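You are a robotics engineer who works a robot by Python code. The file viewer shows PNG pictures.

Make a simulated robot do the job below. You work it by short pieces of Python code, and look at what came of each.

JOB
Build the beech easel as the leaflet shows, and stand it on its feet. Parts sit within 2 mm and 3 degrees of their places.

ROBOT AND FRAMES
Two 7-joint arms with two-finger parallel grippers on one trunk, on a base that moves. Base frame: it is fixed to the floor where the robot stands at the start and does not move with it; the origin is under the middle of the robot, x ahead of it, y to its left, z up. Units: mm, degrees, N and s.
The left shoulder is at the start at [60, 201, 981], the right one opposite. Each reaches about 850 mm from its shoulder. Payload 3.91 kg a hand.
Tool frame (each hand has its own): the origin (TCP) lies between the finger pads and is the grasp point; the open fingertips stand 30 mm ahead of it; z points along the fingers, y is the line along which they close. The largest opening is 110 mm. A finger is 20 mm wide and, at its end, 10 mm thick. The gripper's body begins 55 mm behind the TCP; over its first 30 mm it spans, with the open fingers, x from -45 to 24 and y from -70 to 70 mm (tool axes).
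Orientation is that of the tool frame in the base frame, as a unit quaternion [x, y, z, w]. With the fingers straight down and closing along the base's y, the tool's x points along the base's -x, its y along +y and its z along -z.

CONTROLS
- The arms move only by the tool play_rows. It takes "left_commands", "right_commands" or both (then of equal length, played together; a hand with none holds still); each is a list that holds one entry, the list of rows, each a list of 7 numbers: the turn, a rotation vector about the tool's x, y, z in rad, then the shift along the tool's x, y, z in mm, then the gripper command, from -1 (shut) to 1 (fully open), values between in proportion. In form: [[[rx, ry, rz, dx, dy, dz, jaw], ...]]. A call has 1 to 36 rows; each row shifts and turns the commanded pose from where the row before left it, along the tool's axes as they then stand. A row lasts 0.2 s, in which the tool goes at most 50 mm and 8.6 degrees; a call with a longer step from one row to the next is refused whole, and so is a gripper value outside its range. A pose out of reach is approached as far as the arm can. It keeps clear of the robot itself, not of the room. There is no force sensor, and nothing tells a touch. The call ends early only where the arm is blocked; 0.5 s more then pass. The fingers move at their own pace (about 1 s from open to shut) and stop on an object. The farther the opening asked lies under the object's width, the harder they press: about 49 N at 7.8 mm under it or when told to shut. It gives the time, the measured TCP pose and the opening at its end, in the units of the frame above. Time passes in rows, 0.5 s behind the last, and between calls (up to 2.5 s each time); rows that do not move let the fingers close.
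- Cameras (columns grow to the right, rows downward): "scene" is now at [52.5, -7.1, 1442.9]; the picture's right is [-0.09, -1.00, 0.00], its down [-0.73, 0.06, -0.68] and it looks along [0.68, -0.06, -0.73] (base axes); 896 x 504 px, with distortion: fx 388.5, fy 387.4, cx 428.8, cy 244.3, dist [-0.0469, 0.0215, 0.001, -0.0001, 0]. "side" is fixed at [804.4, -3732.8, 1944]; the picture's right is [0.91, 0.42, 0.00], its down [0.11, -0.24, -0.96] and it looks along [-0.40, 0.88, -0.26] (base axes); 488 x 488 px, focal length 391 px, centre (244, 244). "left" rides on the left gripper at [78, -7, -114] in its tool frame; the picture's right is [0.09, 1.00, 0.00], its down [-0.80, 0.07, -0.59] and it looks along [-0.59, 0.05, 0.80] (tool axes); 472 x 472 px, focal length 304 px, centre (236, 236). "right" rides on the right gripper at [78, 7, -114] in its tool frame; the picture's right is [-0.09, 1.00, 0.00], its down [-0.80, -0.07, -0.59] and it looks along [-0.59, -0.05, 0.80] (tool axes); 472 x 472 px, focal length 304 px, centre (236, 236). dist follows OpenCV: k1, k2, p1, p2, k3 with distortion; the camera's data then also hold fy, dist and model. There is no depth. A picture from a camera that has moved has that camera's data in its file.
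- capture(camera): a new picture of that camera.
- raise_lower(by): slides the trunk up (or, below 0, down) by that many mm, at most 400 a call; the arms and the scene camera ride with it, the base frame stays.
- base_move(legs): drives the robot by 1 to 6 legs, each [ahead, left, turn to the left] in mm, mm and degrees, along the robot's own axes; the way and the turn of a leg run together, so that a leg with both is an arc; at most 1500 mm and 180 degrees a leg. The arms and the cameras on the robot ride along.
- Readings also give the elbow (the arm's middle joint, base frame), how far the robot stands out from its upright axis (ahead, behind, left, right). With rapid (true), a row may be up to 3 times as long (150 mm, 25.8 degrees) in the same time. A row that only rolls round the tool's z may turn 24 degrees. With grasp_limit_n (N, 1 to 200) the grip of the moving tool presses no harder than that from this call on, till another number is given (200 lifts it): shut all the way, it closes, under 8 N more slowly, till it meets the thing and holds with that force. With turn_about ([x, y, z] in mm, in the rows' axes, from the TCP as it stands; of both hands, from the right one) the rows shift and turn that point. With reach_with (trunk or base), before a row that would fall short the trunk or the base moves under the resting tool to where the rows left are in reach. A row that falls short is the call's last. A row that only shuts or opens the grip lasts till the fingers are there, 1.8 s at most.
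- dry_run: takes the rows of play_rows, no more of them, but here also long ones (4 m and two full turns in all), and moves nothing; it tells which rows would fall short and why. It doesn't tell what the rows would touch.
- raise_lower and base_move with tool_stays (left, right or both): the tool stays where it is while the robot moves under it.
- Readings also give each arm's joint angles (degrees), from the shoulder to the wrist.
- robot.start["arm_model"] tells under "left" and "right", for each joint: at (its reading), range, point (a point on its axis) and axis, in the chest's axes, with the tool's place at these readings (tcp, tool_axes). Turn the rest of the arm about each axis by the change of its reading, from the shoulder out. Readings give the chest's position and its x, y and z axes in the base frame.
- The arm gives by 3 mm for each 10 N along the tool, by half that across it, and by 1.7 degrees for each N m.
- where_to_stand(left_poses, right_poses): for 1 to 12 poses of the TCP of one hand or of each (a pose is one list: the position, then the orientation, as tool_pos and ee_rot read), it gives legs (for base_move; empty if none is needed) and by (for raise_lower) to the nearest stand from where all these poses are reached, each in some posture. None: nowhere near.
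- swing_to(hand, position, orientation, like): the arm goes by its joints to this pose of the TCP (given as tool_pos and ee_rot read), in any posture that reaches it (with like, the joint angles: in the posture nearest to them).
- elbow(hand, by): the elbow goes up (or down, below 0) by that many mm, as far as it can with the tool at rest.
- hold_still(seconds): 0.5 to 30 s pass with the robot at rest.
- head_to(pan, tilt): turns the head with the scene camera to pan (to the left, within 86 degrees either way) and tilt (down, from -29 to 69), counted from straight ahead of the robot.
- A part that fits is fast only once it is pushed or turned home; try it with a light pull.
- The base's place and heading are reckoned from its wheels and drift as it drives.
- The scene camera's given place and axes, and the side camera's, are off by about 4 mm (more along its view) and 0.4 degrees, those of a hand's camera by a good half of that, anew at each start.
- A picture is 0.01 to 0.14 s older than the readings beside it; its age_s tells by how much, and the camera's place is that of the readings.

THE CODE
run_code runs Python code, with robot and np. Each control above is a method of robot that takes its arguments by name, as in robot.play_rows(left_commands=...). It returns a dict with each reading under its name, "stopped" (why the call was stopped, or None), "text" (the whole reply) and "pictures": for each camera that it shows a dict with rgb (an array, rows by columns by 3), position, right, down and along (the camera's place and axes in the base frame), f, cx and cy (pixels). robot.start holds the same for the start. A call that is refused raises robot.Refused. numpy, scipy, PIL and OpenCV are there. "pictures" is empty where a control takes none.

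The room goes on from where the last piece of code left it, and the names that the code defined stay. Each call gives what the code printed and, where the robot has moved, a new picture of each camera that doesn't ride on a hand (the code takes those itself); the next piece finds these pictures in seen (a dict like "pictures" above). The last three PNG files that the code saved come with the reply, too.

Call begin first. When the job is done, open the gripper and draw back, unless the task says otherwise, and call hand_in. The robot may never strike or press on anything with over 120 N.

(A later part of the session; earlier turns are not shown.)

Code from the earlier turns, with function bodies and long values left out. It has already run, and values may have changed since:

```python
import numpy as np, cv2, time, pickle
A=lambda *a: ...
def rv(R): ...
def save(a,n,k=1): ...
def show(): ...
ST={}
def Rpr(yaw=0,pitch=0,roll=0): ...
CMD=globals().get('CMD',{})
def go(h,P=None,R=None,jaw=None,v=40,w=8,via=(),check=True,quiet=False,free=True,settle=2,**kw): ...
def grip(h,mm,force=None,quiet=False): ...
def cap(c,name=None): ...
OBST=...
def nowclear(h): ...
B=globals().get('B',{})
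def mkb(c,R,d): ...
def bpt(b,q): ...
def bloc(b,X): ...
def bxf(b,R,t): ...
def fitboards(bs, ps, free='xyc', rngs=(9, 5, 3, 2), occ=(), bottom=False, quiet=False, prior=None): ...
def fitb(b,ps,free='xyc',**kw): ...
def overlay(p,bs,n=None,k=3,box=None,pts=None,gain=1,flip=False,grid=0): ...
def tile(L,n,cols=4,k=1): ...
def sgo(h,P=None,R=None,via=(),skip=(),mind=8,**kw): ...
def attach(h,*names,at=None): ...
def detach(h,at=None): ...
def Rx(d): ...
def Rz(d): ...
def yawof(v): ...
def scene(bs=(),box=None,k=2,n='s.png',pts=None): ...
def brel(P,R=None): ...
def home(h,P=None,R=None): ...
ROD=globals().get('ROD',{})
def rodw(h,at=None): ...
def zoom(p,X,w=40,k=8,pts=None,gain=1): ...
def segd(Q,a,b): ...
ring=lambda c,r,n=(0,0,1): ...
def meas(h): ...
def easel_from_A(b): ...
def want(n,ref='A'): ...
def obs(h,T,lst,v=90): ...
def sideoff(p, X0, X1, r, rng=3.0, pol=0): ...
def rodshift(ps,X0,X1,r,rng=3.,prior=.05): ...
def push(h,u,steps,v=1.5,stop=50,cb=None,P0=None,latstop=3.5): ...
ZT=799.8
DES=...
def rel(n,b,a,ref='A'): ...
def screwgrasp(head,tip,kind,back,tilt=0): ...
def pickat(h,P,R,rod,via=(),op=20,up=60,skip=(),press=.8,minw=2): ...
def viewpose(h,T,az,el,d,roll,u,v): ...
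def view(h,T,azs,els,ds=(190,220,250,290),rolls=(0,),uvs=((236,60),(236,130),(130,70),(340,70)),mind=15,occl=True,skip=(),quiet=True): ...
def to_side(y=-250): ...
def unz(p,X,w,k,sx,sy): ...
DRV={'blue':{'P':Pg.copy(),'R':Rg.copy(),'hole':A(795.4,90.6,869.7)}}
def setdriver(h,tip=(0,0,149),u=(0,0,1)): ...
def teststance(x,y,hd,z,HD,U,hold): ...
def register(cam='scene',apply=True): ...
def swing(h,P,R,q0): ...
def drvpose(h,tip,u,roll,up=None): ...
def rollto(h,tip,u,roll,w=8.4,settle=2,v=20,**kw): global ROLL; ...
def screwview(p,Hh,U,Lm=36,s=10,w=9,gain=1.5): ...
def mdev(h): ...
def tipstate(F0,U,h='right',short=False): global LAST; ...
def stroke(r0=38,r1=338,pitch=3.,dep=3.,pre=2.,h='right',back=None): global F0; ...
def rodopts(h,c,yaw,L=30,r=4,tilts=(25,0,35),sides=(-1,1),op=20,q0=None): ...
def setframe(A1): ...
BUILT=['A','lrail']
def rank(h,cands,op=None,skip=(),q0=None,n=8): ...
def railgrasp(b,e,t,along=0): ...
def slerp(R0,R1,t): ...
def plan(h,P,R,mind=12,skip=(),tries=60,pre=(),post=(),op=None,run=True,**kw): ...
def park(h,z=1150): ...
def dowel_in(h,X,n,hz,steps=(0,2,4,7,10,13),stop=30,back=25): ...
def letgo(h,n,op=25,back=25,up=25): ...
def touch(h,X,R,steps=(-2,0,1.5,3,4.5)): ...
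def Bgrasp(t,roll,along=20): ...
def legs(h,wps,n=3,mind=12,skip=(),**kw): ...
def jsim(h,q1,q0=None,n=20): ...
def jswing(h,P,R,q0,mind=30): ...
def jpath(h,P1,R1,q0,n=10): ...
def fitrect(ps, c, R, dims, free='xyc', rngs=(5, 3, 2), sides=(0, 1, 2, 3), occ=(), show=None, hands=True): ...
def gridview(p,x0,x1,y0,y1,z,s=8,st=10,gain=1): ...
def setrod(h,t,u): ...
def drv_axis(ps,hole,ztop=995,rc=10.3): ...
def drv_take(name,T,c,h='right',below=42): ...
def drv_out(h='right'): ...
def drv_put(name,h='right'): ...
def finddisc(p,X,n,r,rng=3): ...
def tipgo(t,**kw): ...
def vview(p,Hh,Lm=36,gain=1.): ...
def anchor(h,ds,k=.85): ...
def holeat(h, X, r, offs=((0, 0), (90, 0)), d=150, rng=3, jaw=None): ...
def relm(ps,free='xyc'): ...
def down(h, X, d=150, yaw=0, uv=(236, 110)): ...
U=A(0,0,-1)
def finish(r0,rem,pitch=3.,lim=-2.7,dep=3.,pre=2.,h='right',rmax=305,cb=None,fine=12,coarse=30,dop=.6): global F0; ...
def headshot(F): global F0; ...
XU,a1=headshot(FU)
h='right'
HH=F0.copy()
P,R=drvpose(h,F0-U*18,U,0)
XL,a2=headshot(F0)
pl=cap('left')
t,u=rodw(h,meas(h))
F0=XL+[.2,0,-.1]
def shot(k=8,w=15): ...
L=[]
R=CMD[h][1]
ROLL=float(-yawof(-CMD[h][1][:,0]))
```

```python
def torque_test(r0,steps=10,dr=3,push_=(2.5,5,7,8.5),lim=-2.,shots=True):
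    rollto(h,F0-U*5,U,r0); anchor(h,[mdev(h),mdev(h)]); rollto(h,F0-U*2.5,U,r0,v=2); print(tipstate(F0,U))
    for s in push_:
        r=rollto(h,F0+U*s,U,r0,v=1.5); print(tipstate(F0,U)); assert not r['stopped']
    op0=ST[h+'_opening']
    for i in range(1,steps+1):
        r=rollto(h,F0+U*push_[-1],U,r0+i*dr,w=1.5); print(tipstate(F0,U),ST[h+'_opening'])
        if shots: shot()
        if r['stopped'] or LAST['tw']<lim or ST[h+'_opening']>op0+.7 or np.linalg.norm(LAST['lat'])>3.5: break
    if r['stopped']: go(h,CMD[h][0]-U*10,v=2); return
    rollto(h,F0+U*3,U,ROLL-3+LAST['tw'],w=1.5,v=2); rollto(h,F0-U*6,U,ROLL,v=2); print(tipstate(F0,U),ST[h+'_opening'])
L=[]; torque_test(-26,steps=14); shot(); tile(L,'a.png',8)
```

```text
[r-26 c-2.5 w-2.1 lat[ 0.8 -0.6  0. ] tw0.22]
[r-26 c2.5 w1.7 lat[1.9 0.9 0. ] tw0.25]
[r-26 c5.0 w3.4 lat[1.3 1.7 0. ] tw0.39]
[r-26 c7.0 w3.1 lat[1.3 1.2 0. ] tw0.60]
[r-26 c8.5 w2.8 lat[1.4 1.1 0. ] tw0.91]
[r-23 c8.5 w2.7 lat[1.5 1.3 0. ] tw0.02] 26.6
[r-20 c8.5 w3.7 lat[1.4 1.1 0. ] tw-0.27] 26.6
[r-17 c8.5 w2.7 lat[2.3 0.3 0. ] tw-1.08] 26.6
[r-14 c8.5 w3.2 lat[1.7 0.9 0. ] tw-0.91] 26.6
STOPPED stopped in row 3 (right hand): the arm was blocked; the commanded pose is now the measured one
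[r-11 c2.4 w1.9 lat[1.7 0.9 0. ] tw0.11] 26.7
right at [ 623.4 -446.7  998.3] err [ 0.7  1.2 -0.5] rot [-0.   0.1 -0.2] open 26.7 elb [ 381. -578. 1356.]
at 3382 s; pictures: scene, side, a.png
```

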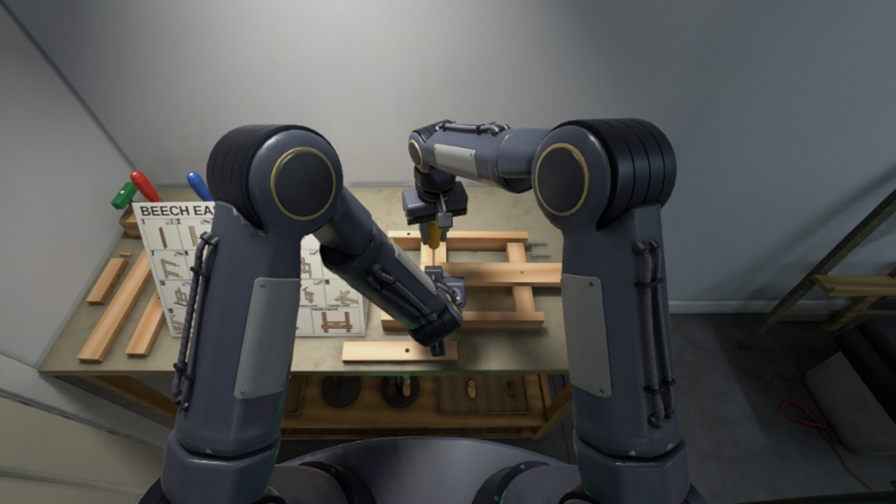

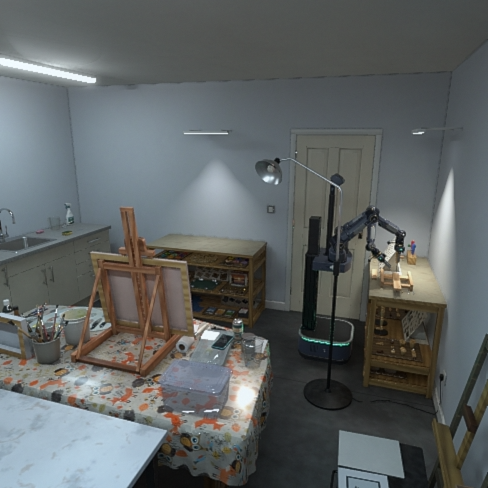

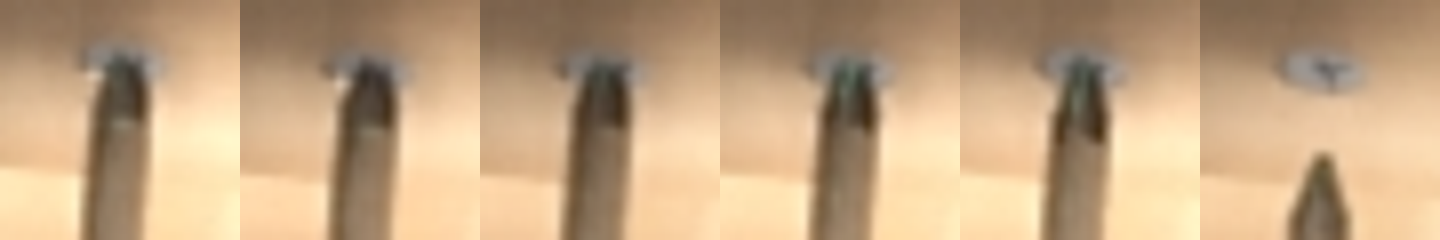

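```python
ROLL=float(-yawof(-CMD[h][1][:,0])); print('roll now',ROLL); F0=F0+[1.0,.7,0]
def snug(r0,steps=12,dr=1.,push_=(2.5,5,7,8.),lim=-1.7):
    rollto(h,F0-U*5,U,r0); anchor(h,[mdev(h),mdev(h)]); rollto(h,F0-U*2.5,U,r0,v=2); print(tipstate(F0,U))
    for s in push_:
        r=rollto(h,F0+U*s,U,r0,v=1.5); print(tipstate(F0,U)); assert not r['stopped']
    op0=ST[h+'_opening']
    for i in range(1,steps+1):
        r=rollto(h,F0+U*push_[-1],U,r0+i*dr,w=1.5); print(tipstate(F0,U),ST[h+'_opening'])
        if r['stopped'] or LAST['tw']<lim or ST[h+'_opening']>op0+.7 or np.linalg.norm(LAST['lat'])>3.5: break
    if r['stopped']: print('roll',-yawof(-CMD[h][1][:,0])); go(h,CMD[h][0]-U*10,v=2); return
    rollto(h,F0+U*3,U,ROLL+LAST['tw'],w=1.5,v=2); rollto(h,F0-U*6,U,ROLL,v=2); print(tipstate(F0,U),ST[h+'_opening'])
snug(-20)
```

```text
roll now -13.346495391937832
[r-20 c-2.5 w-1.3 lat[-0.8 -0.   0. ] tw-0.18]
[r-20 c2.5 w2.5 lat[-0.2 -0.   0. ] tw-0.19]
[r-20 c5.0 w1.9 lat[ 0.7 -0.4  0. ] tw-0.07]
[r-20 c7.0 w1.9 lat[ 0.6 -0.4  0. ] tw-0.07]
[r-20 c8.0 w1.9 lat[ 0.7 -0.5  0. ] tw-0.08]
[r-19 c8.0 w2.9 lat[1.9 0.3 0. ] tw-0.03] 26.7
[r-18 c8.0 w3.5 lat[1.2 0.7 0. ] tw-0.05] 26.7
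[r-17 c8.0 w3.0 lat[1.6 0.2 0. ] tw-0.03] 26.7
[r-16 c8.0 w2.7 lat[0.9 0.3 0. ] tw-0.04] 26.7
[r-15 c8.0 w3.1 lat[0.6 0.2 0. ] tw0.09] 26.7
[r-14 c8.0 w2.6 lat[1.3 0.3 0. ] tw-0.57] 26.7
[r-13 c8.0 w2.3 lat[2.  0.8 0. ] tw-0.86] 26.7
[r-12 c8.0 w2.4 lat[1.4 0.7 0. ] tw-0.87] 26.7
STOPPED stopped in row 3 (right hand): the arm was blocked; the commanded pose is now the measured one
[r-11 c1.7 w1.7 lat[ 1.5 -0.6  0. ] tw0.06] 26.8
roll -11.953500533945547
right at [ 624.2 -446.6  999.1] err [ 0.2  1.1 -0.4] rot [0. 0. 0.] open 26.8 elb [ 382. -579. 1359.]
at 3396 s; pictures: scene, side
```

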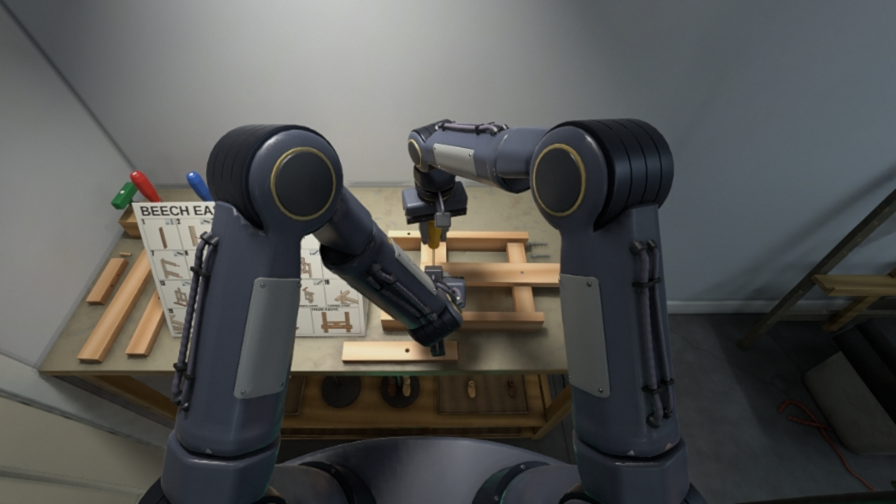

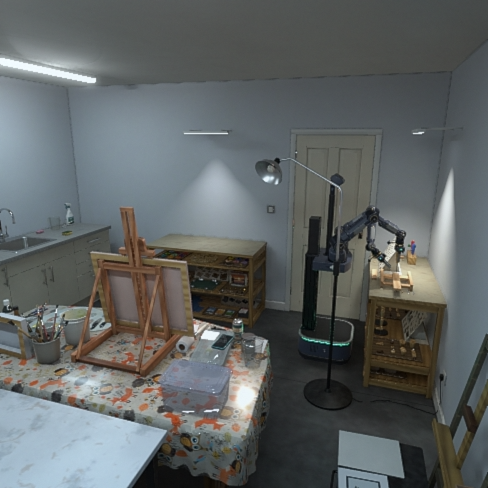

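```python
ROLL=float(-yawof(-CMD[h][1][:,0])); F0=F0+[1.0,.2,0]
snug(-18,steps=14,dr=2,push_=(2.5,5,8,11,14,17),lim=-2.0)
L=[]; shot(16); tile(L,'a.png')
```

```text
[r-18 c-2.5 w-1.4 lat[ 0.5 -0.7  0. ] tw-0.25]
[r-18 c2.5 w2.9 lat[-0.1 -0.4  0. ] tw-0.19]
[r-18 c5.0 w2.7 lat[-0.8 -0.1  0. ] tw-0.17]
[r-18 c8.0 w2.3 lat[-0.5  0.   0. ] tw-0.17]
[r-18 c11.0 w2.1 lat[ 0.1 -0.7  0. ] tw-0.25]
[r-18 c14.0 w2.1 lat[ 0.2 -0.7  0. ] tw-0.21]
[r-18 c17.0 w2.0 lat[-0.3  0.   0. ] tw-0.18]
[r-16 c17.0 w2.9 lat[ 0.5 -0.3  0. ] tw-0.23] 26.8
[r-14 c17.0 w2.4 lat[0.3 0.9 0. ] tw0.05] 26.8
[r-12 c17.0 w2.5 lat[0.5 0.2 0. ] tw-1.25] 26.8
[r-10 c17.0 w3.0 lat[0.7 0.1 0. ] tw-1.84] 26.9
[r-8 c17.0 w3.3 lat[1.5 0.1 0. ] tw-1.75] 27.1
[r-6 c17.0 w2.4 lat[1.6 0.4 0. ] tw-2.15] 27.1
[r-8 c-6.0 w-5.7 lat[-0.9 -0.5  0. ] tw0.06] 26.7
at 3414 s; pictures: scene, side, a.png
```

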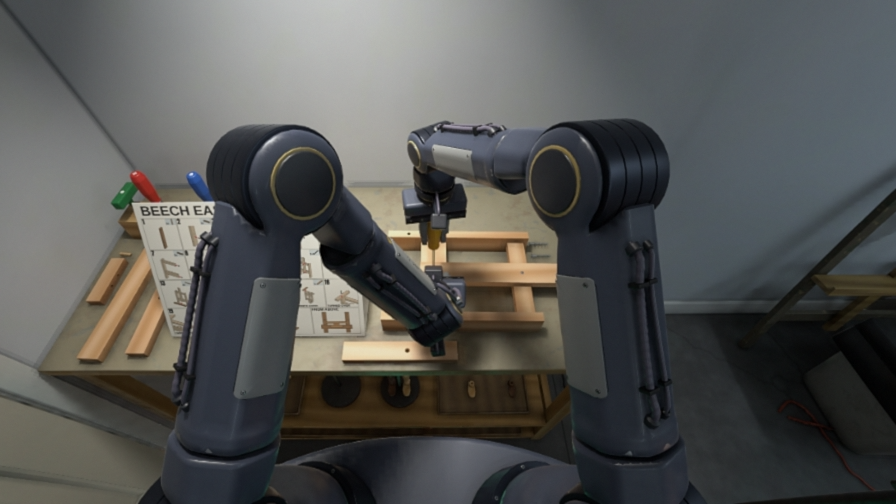

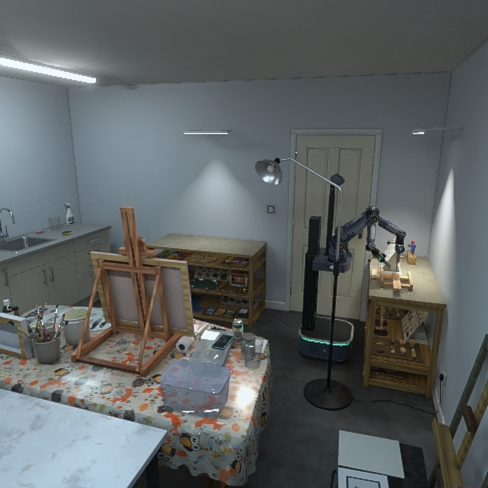

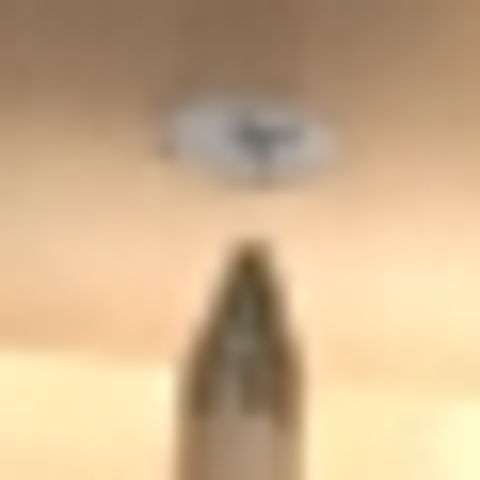

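```python
FL=F0.copy(); rollto(h,F0-U*20,U,0); plan('left',CMD['left'][0]+[-40,40,60],CMD['left'][1])
F0=A(XU[0],XU[1],856.); P,R=drvpose(h,F0-U*18,U,0); sgo(h,P,R,quiet=True)
XU,a2=headshot(F0); save(a2,'a.png'); F0=XU+[.6,.3,0]
snug(-50,steps=24,dr=2,push_=(2.5,5,8,11,14,17),lim=-1.9)
```

```text
plan left try 0 {}
head [ 616.93 -648.97  856.  ] 3.4 0.45 [r0 c-20.0 w-19.8 lat[0.3 0.7 0. ] tw0.02]
[r-50 c-2.5 w-3.6 lat[1.  0.8 0. ] tw0.20]
[r-50 c2.5 w2.7 lat[1.1 1.9 0. ] tw0.26]
[r-50 c5.0 w3.2 lat[1.  1.3 0. ] tw0.24]
[r-50 c8.0 w2.2 lat[0.7 1.8 0. ] tw0.24]
[r-50 c11.0 w2.3 lat[0.6 1.8 0. ] tw0.24]
[r-50 c14.0 w2.8 lat[0.9 1.7 0. ] tw0.30]
[r-50 c17.0 w2.8 lat[1.  1.7 0. ] tw0.29]
[r-48 c17.0 w3.1 lat[1.6 0.7 0. ] tw-0.19] 26.7
[r-46 c17.0 w3.3 lat[0.5 1.1 0. ] tw0.01] 26.7
[r-44 c17.0 w2.7 lat[1.  1.5 0. ] tw-0.82] 26.7
[r-42 c17.0 w3.3 lat[1.2 0.8 0. ] tw-1.59] 26.7
[r-40 c17.0 w3.1 lat[1.7 1.1 0. ] tw-2.04] 26.7
[r-42 c-6.0 w-6.6 lat[-0.   0.1  0. ] tw0.15] 26.9
at 3438 s; pictures: scene, side, a.png
```

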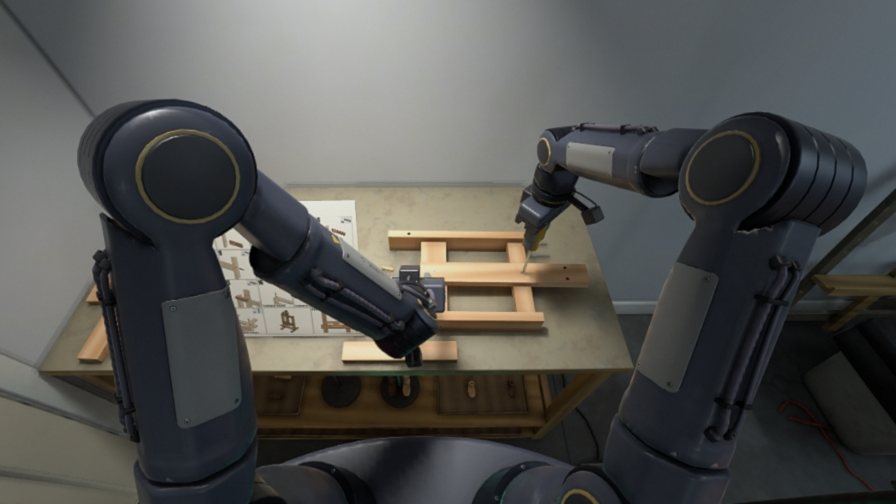

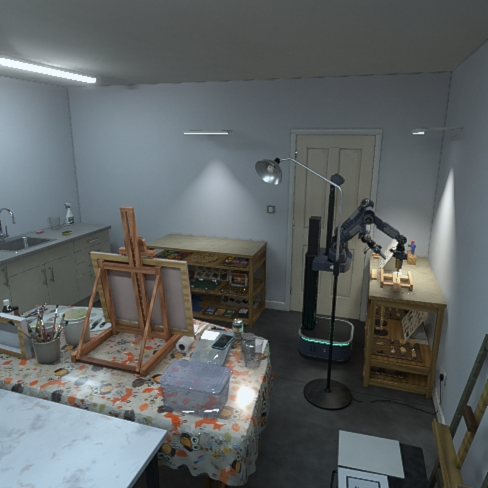

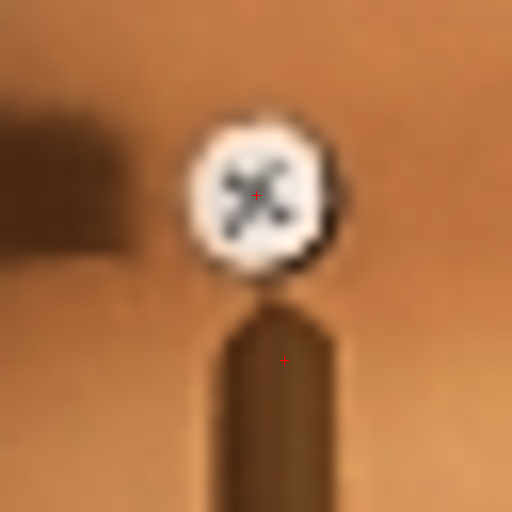

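```python
h='right'; ROD[h]['tip']=A(3.9,-1.,135.3)
rollto(h,F0-U*40,U,0); sgo(h,CMD[h][0]+[-60,-120,130],quiet=True); home('right',*brel([400,-240,1270],Rpr(0,25)))
home('left'); ps=[]
for T,az,el,d in ((A(620,-520,840),-30,70,420),(A(620,-600,840),-85,60,400),(A(620,-480,840),10,55,380)):
    ps.append(view('left',T,[az,az-10,az+10],[el,el-8],ds=(d,d-40),uvs=((236,130),),occl=False))
DES['mast']=mkb([99.65,0,0],np.eye(3),[380.6,52,18]); print(DES['A']['R'],DES['lrail']['R'],B['A']['R'])
fr=[B[n] for n in BUILT]; m0=mkb([619.5,-608,846.6],Rz(-91.3),[380.6,52,18])
f=fitboards([bxf(b,Rz(-1.3),A(619.5,-548,0)-Rz(-1.3)@A(619,-548,0)) for b in fr],ps,'xyzc',rngs=(6,3,2),occ=[m0]); m=fitb(m0,ps,'xyzcT',rngs=(5,3,2),occ=f)
print('mast in A',bloc(f[0],m['c']).round(2),rv(f[0]['R'].T@m['R']),'rail in A',bloc(f[0],f[1]['c']).round(2))
tile([overlay(p,f+[m],None,2) for p in ps],'a.png',2)
```

```text
right home None [-8.6, -8.6, 6.9, 101.0, -25.1, 69.1, 16.5]
left home None [-10.5, -3.4, 6.6, 118.0, -24.2, 63.4, 25.9]
view left d 380 az -30 el 70 roll 0 (236, 130) {}
view left d 360 az -85 el 60 roll 0 (236, 130) {}
view left d 340 az 10 el 55 roll 0 (236, 130) {}
[[ 0.  0. -1.]
 [ 0.  1.  0.]
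 [ 1. -0.  0.]] [[-1.  0.  0.]
 [ 0. -0.  1.]
 [ 0.  1.  0.]] [[ 0.002  0.     1.   ]
 [-1.     0.     0.002]
 [ 0.    -1.     0.   ]]
fit xyzc [-0.52 -2.65 -1.06 -0.27] n 695 inl 0.99 c [ 729.7 -512.8  826.5] d [339.4  56.   20. ] ax [-0.026 -1.     0.   ]
fit xyzcT [-2.1  -2.09 -0.02 -0.2  -0.42] n 303 inl 0.95 c [ 617.4 -610.1  846.6] d [380.6  52.   17.6] ax [-0.026 -1.     0.   ]
mast in A [ 100.18  -20.04 -109.73] [90.     0.026 -0.026] rail in A [ -60.      0.   -109.65]
at 3455 s; pictures: scene, side, a.png
```

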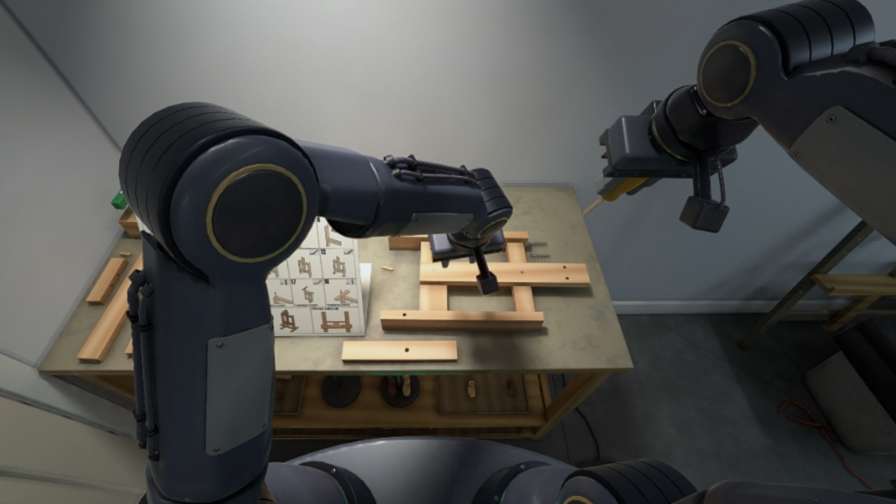

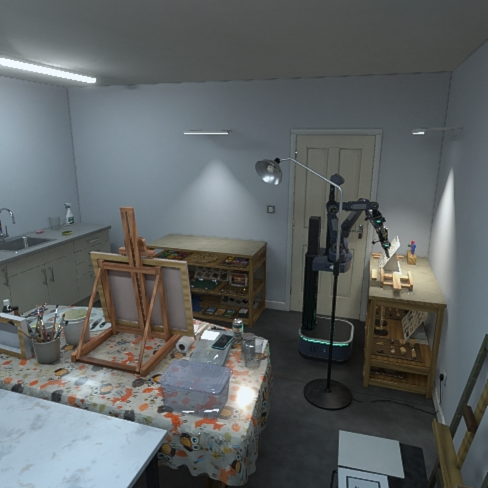

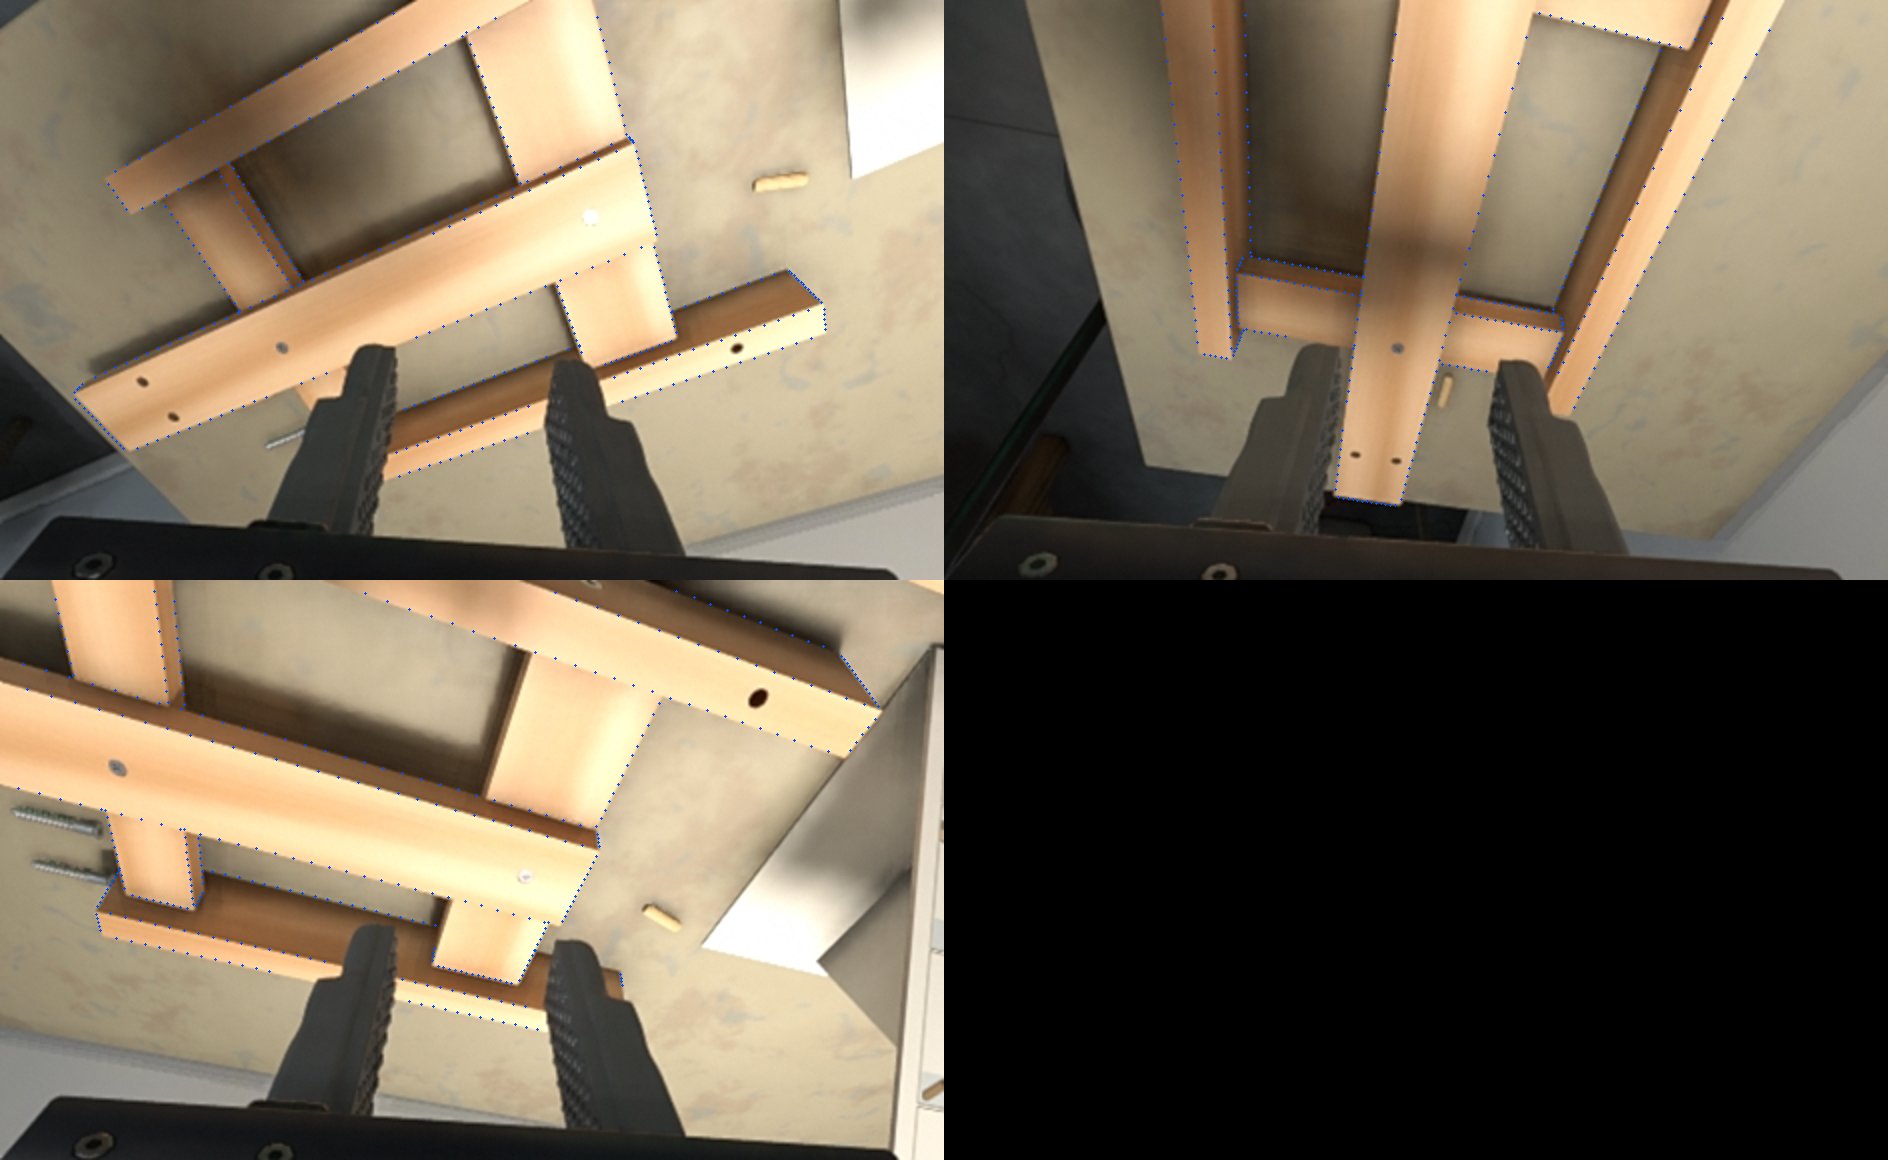

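```python
a=DES['A']; DES['mast']=mkb(bpt(a,[100.2,-19.2,-109.65]),a['R']@Rx(90),[380.6,52,18]); BUILT.append('mast') if 'mast' not in BUILT else None
A1=f[0]; A1['c'][2]=827.6; setframe(A1); print(B['mast'])
h='left'; m=B['mast']; yw=yawof(m['R'][:,0]); G=bpt(m,[-71,0,0]); R=Rpr(yw,0); P=A(G[0],G[1],834+30)
rank(h,[('g',P,R),('g2',P,Rpr(yw+180,0))],op=75,skip=['mast'])
plan(h,P+[0,0,50],R,jaw=78); sgo(h,P,R,v=10,mind=6,quiet=True); grip(h,0); attach(h,*BUILT)
go(h,P+[0,0,20],R,v=4,free=False); scene([],box=(300,180,660,380),k=4)
```

```text
{'c': array([ 617.486, -610.11 ,  846.8  ]), 'R': array([[-0.026,  1.   ,  0.   ],
       [-1.   , -0.026, -0.   ],
       [ 0.   , -0.   ,  1.   ]]), 'd': array([380.6,  52. ,  18. ])}
left g 0.0 {'table': (34, 'hand'), 'A': (47, 'hand'), 'B': (47, 'hand')} [-28, 80, 3, 55, -25, 58, -46] [433, -353, 1236]
left g2 0.0 {'table': (34, 'hand'), 'A': (47, 'hand'), 'B': (47, 'hand')} [-31, 80, -4, 55, -16, 56, 130] [424, -368, 1242]
plan left try 0 {}
left opening 51.5 dev [0.3 0.4 0.8] [-0.  -0.2  0.2]
left at [ 618.6 -538.9  883.7] err [-0.7  0.2 -0.3] rot [ 0.1 -0.1  0.2] open 51.5 elb [ 449. -313. 1226.]
at 3463 s; pictures: scene, side, s.png
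```

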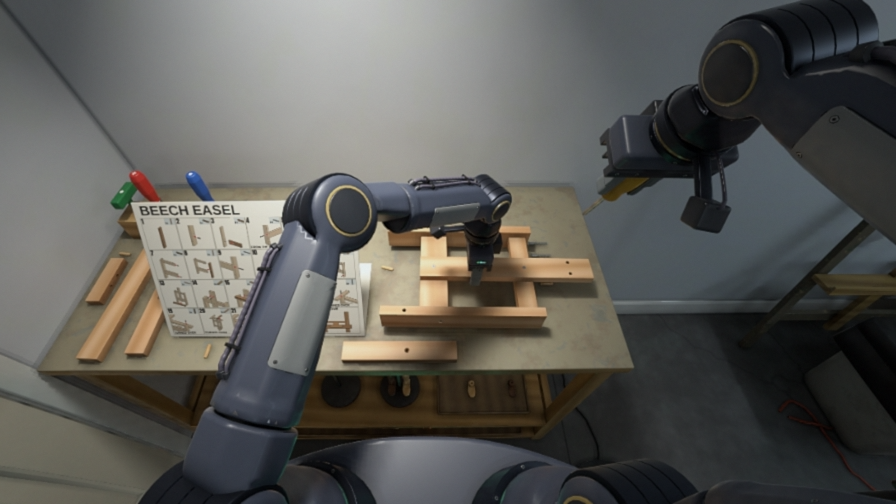

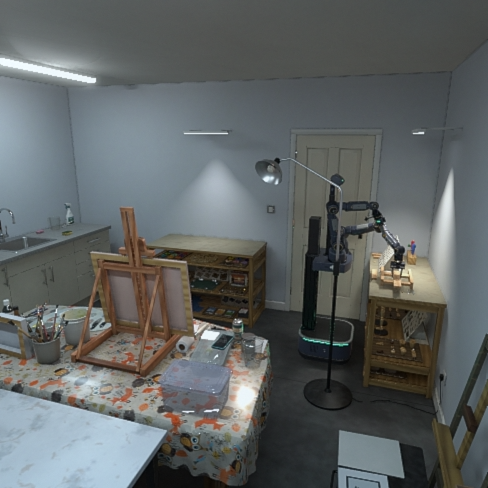

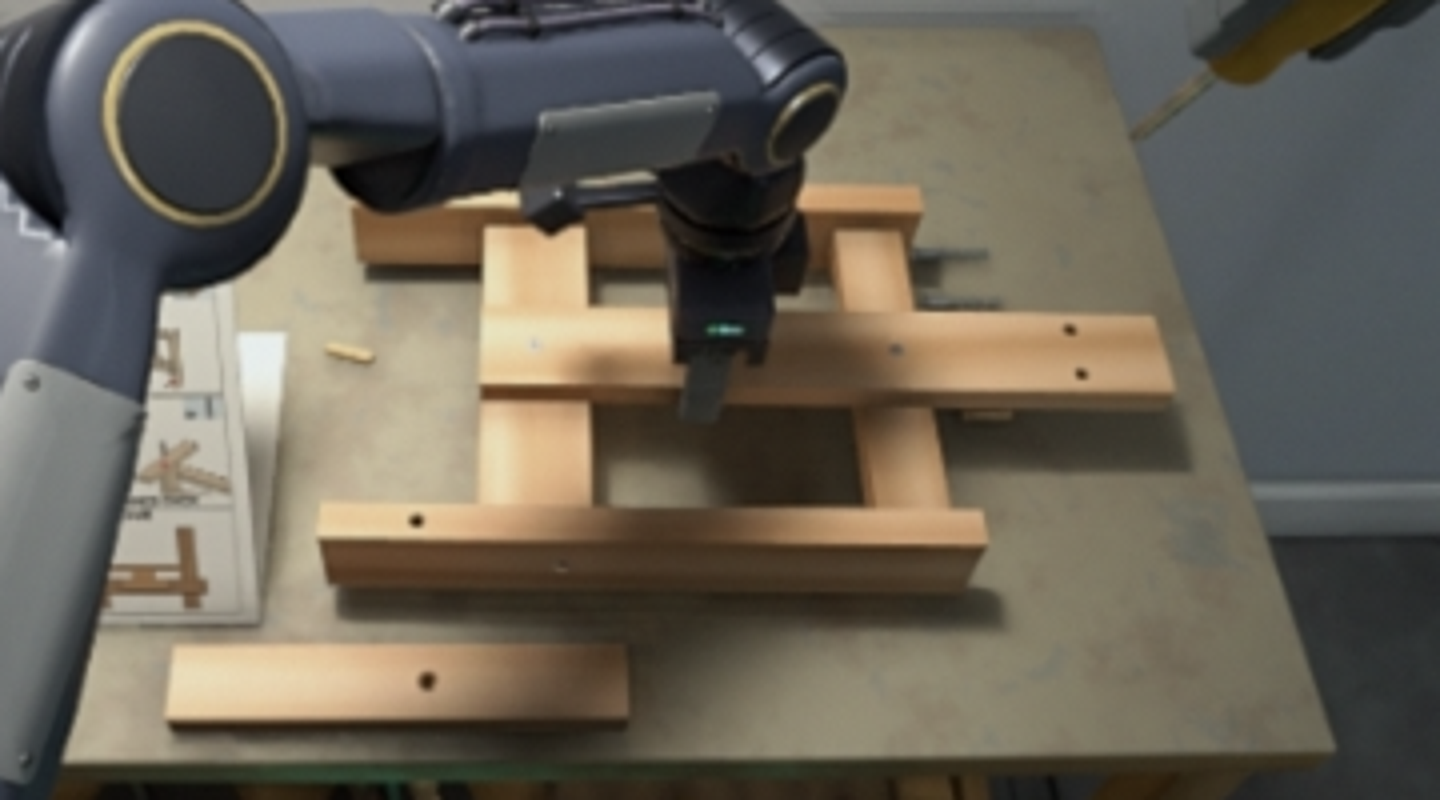

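```python
P1=A(656,-570,P[2]); R1=Rpr(-90,0)
go(h,P1+[0,0,20],R1,v=10,via=[(A(656,-540,P[2]+20),R1)]); go(h,P1+[0,0,3],R1,v=4,free=False,quiet=True); go(h,P1+[0,0,-1.5],R1,v=1.5,free=False)
grip(h,78); detach(h,(P1,R1)); go(h,P1+[0,0,60],R1,v=15,quiet=True); print({n:B[n]['c'].round(1) for n in BUILT})
park('left'); to_side(-170); scene([],k=2)
```

```text
left at [ 655.3 -571.5  884.5] err [-0.7 -1.5  0.5] rot [-0.2 -0.1 -0.2] open 51.5 elb [ 448. -351. 1183.] 
left at [ 655.3 -570.7  864.3] err [-0.7 -0.7  1.8] rot [-0.  -0.2 -0.1] open 51.5 elb [ 448. -355. 1168.] 
left opening 77.5 dev [0.2 0.  0.7] [ 0.   0.  -0.1]
{'A': array([ 765.6, -541. ,  827.5]), 'lrail': array([ 656. , -480.9,  827.4]), 'urail': array([ 655.9, -680.7,  827.5]), 'B': array([ 546.3, -540.8,  827.4]), 'mast': array([ 655.9, -641.1,  846.7])}
plan left try 0 {}
left home None [-6.8, -10.8, 8.1, 113.1, -21.3, 73.6, 18.0]
base (array([ 125.7, -171.2]), np.float64(74.66), 1130.6)
register n 178 shift [-2.32 -4.82  0.53] med res 0.22
register n 170 shift [ 0.04 -0.13  0.02] med res 0.19
at 3486 s; pictures: scene, side, s.png
```

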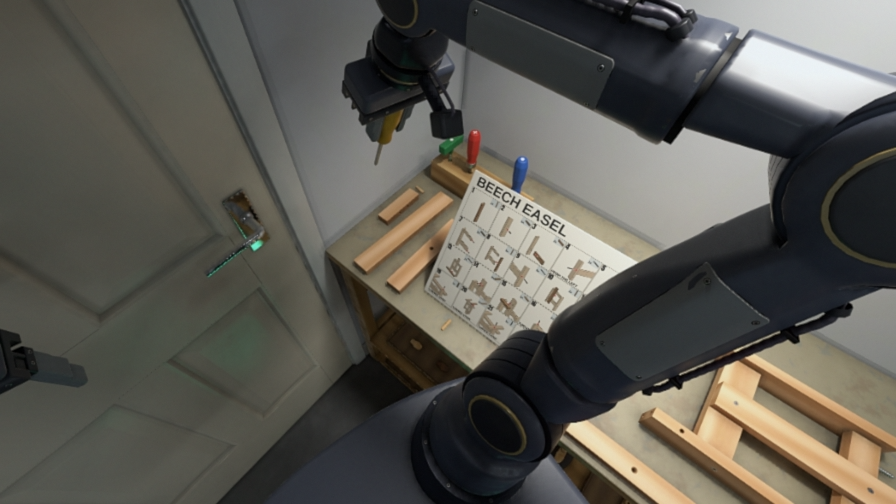

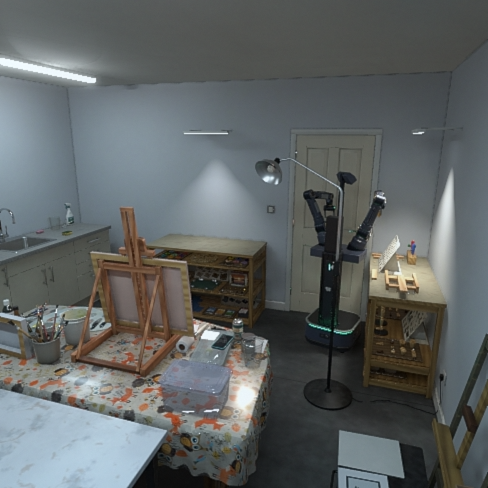

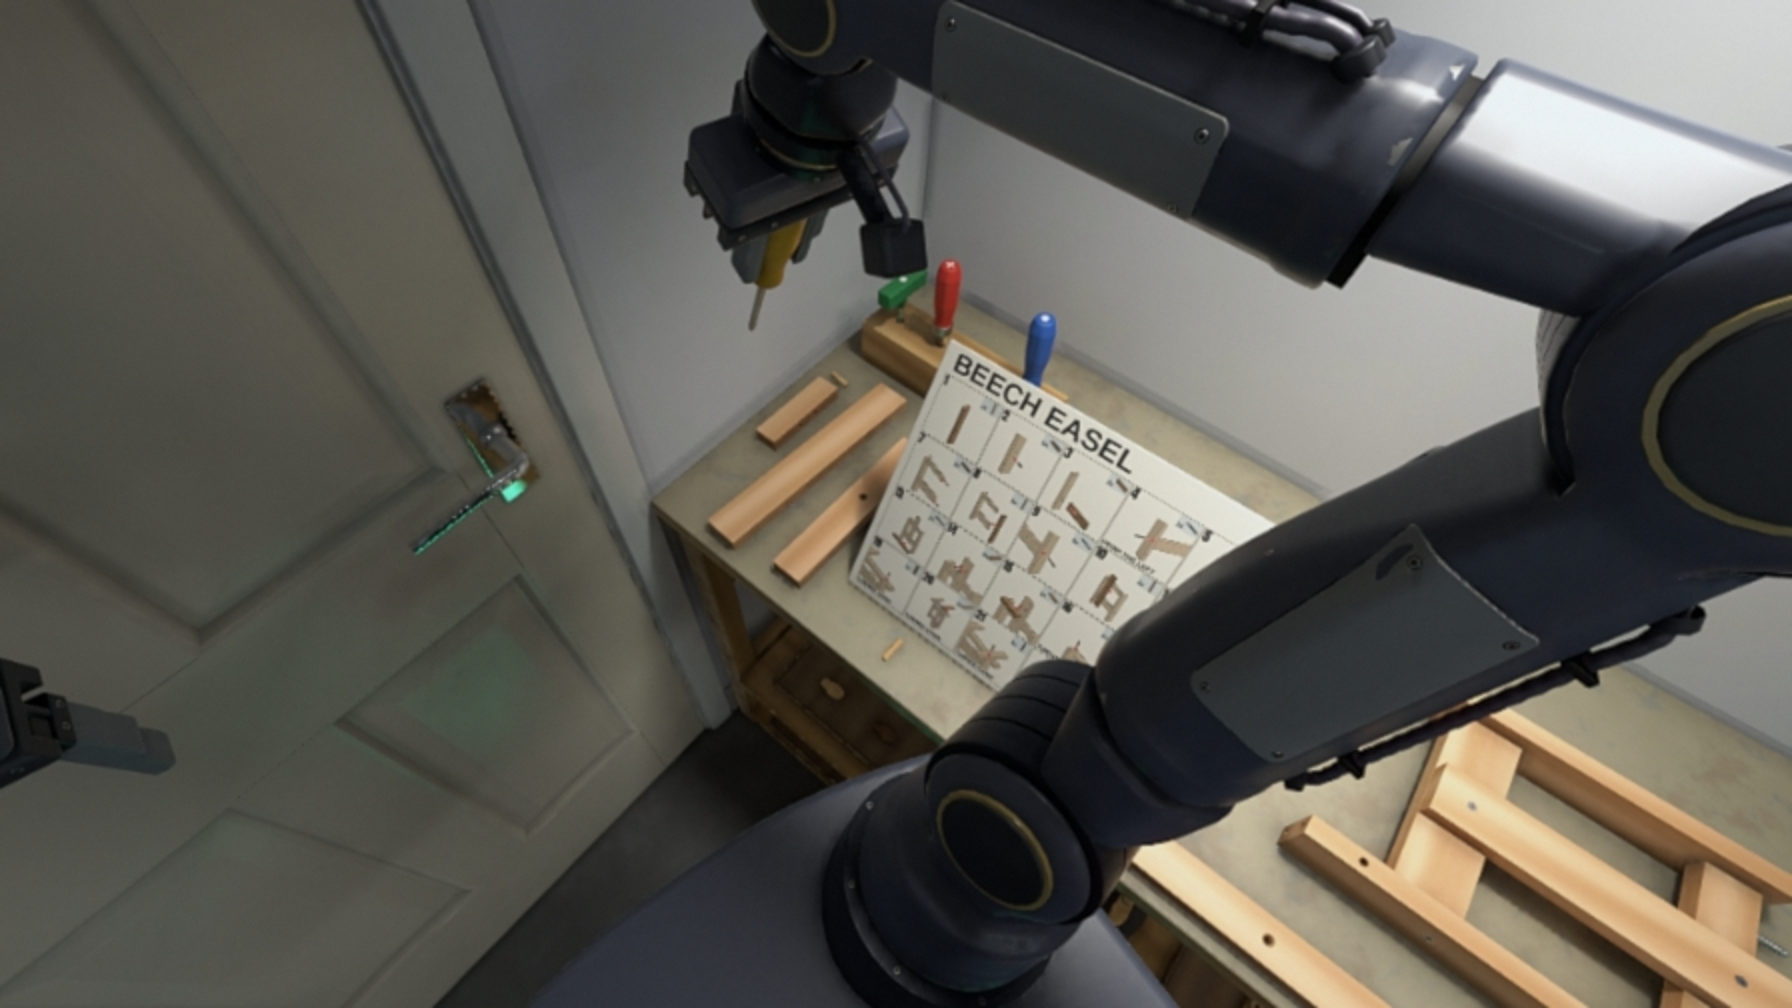

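```python
h='right'; DRV['yellow']['P']=DRV['yellow']['P']-[0,0,12.2]; print(DRV['yellow'])
p=drv_put('yellow'); save(p['rgb'],'a.png',2)
```

```text
{'hole': array([797.05 , 159.075, 869.7  ]), 'P': array([797.084, 156.705, 940.802]), 'R': array([[-0.   , -1.   , -0.003],
       [-1.   ,  0.   ,  0.01 ],
       [-0.01 ,  0.003, -1.   ]]), 'ob': (array([798., 160., 933.]), array([[1., 0., 0.],
       [0., 1., 0.],
       [0., 0., 1.]]), array([17., 17., 65.]))}
hole [796.925 158.575 869.7  ] 5.000000000000001 0.32232146459280836
right at [796.4 162.1 942.7] err [ 0.5 -0.4  1.4] rot [-0.6 -0.   0. ] open 26.8 elb [ 523.   70. 1272.] 
right opening 47.8 dev [0.2 0.5 0.4] [-0.  -0.2  0. ]
at 3499 s; pictures: scene, side, a.png
```

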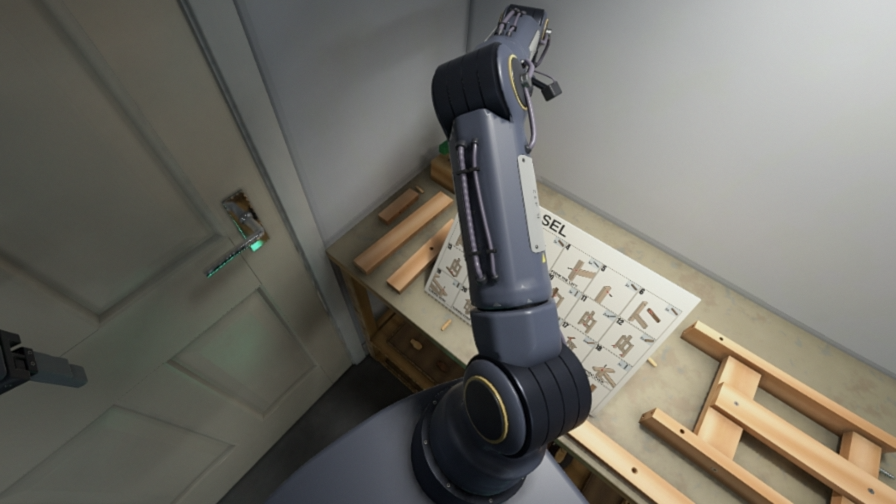

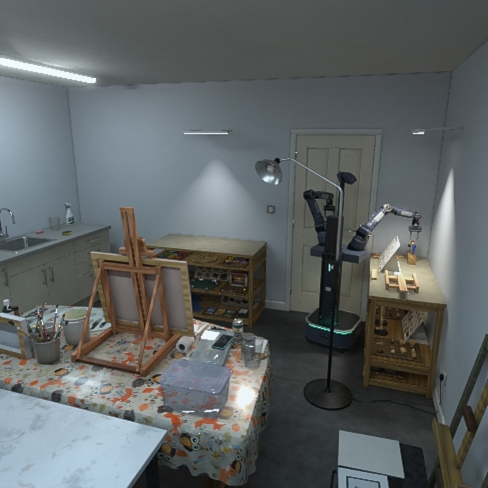

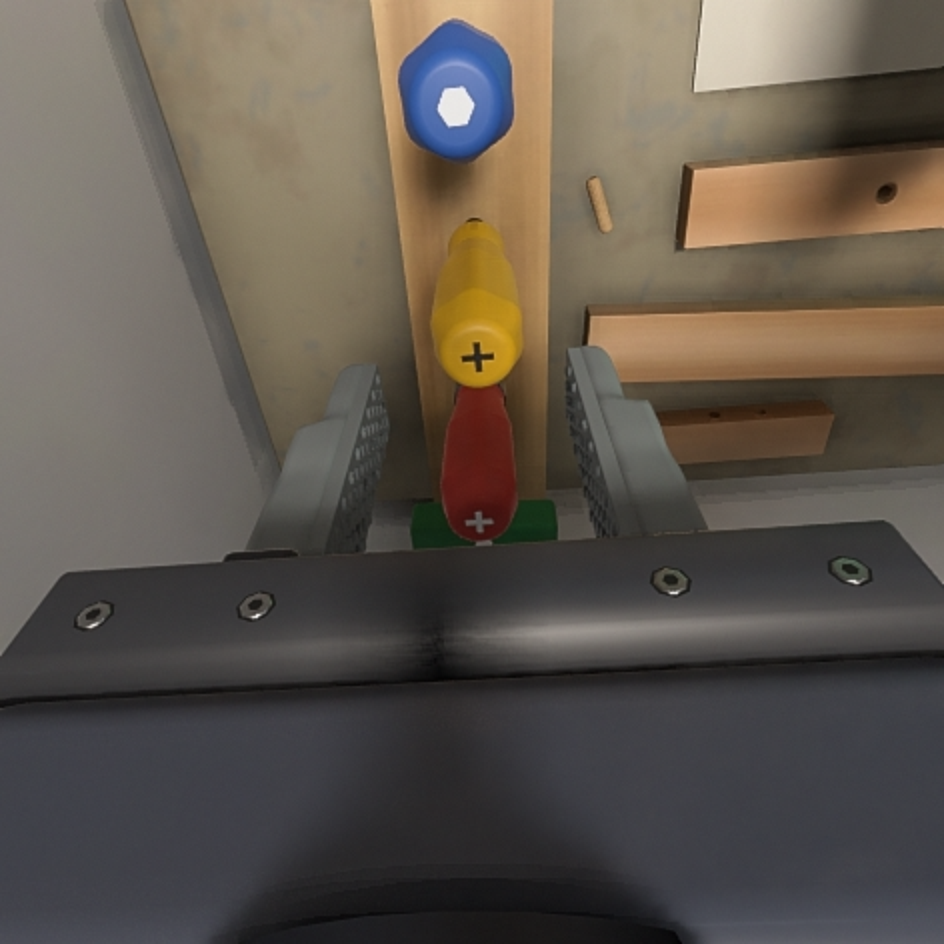

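```python
h='right'
plan(h,[700,200,1130],Rpr(60,10),pre=[(A(790,160,1120),Rpr(90,0))])
ps=[]
for P,R in (([600,250,1080],Rpr(80,0)),([560,250,1020],Rpr(0,10)),([660,260,1000],Rpr(20,15))):
    try: plan(h,P,R,jaw=90); ps.append(cap(h))
    except RuntimeError as e: print(str(e)[:300])
for n in ('ledge','clamp','f2'): B[n]['c'][2]=ZT+9; B[n]=fitb(B[n],ps,'xyc',rngs=(12,6,3)); B[n]=fitb(B[n],ps,'xycLW',rngs=(4,2))
tile([overlay(p,[B[n] for n in ('ledge','clamp','f2')],None,2) for p in ps],'a.png',2); show()
```

```text
plan right try 0 {}
plan right try 0 {}
plan right try 0 {}
plan right try 0 {}
fit xyc [-2.03  1.02  0.25] n 175 inl 0.95 c [585.  258.  808.8] d [300.  45.  18.] ax [ 0.998 -0.057  0.   ]
fit xycLW [ 0.01 -0.03 -0.04  0.04  0.62] n 173 inl 0.92 c [585.  258.  808.8] d [300.   45.6  18. ] ax [ 0.998 -0.058  0.   ]
fit xyc [-0.54  1.4   0.06] n 200 inl 0.96 c [631.5 325.4 808.8] d [120.  32.  18.] ax [1.    0.001 0.   ]
fit xycLW [ 0.06  0.02 -0.06 -0.05  0.  ] n 193 inl 0.96 c [631.5 325.4 808.8] d [120.  32.  18.] ax [ 1. -0.  0.]
fit xyc [-0.4   0.49  0.13] n 122 inl 0.81 c [563.6 172.5 808.8] d [238.  40.  18.] ax [1.    0.002 0.   ]
fit xycLW [ 0.08  0.16 -0.3  -0.08  1.24] n 124 inl 0.82 c [563.7 172.7 808.8] d [237.9  41.2  18. ] ax [ 1.    -0.003  0.   ]
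left [ -14.863  201.378 1199.2  ] z [ 0.045  0.168 -0.985] x [-0.253 -0.952 -0.174] open 77.5 q [-6.8, -10.9, 7.9, 113.3, -21.1, 73.4, 18.0]
right [659.366 259.965 999.1  ] z [ 0.245  0.086 -0.966] x [-0.908 -0.329 -0.259] open 90.6 q [-22.2, 62.4, -76.9, 79.8, 45.3, 52.8, 7.1]
at 3507 s; pictures: scene, side, a.png
```

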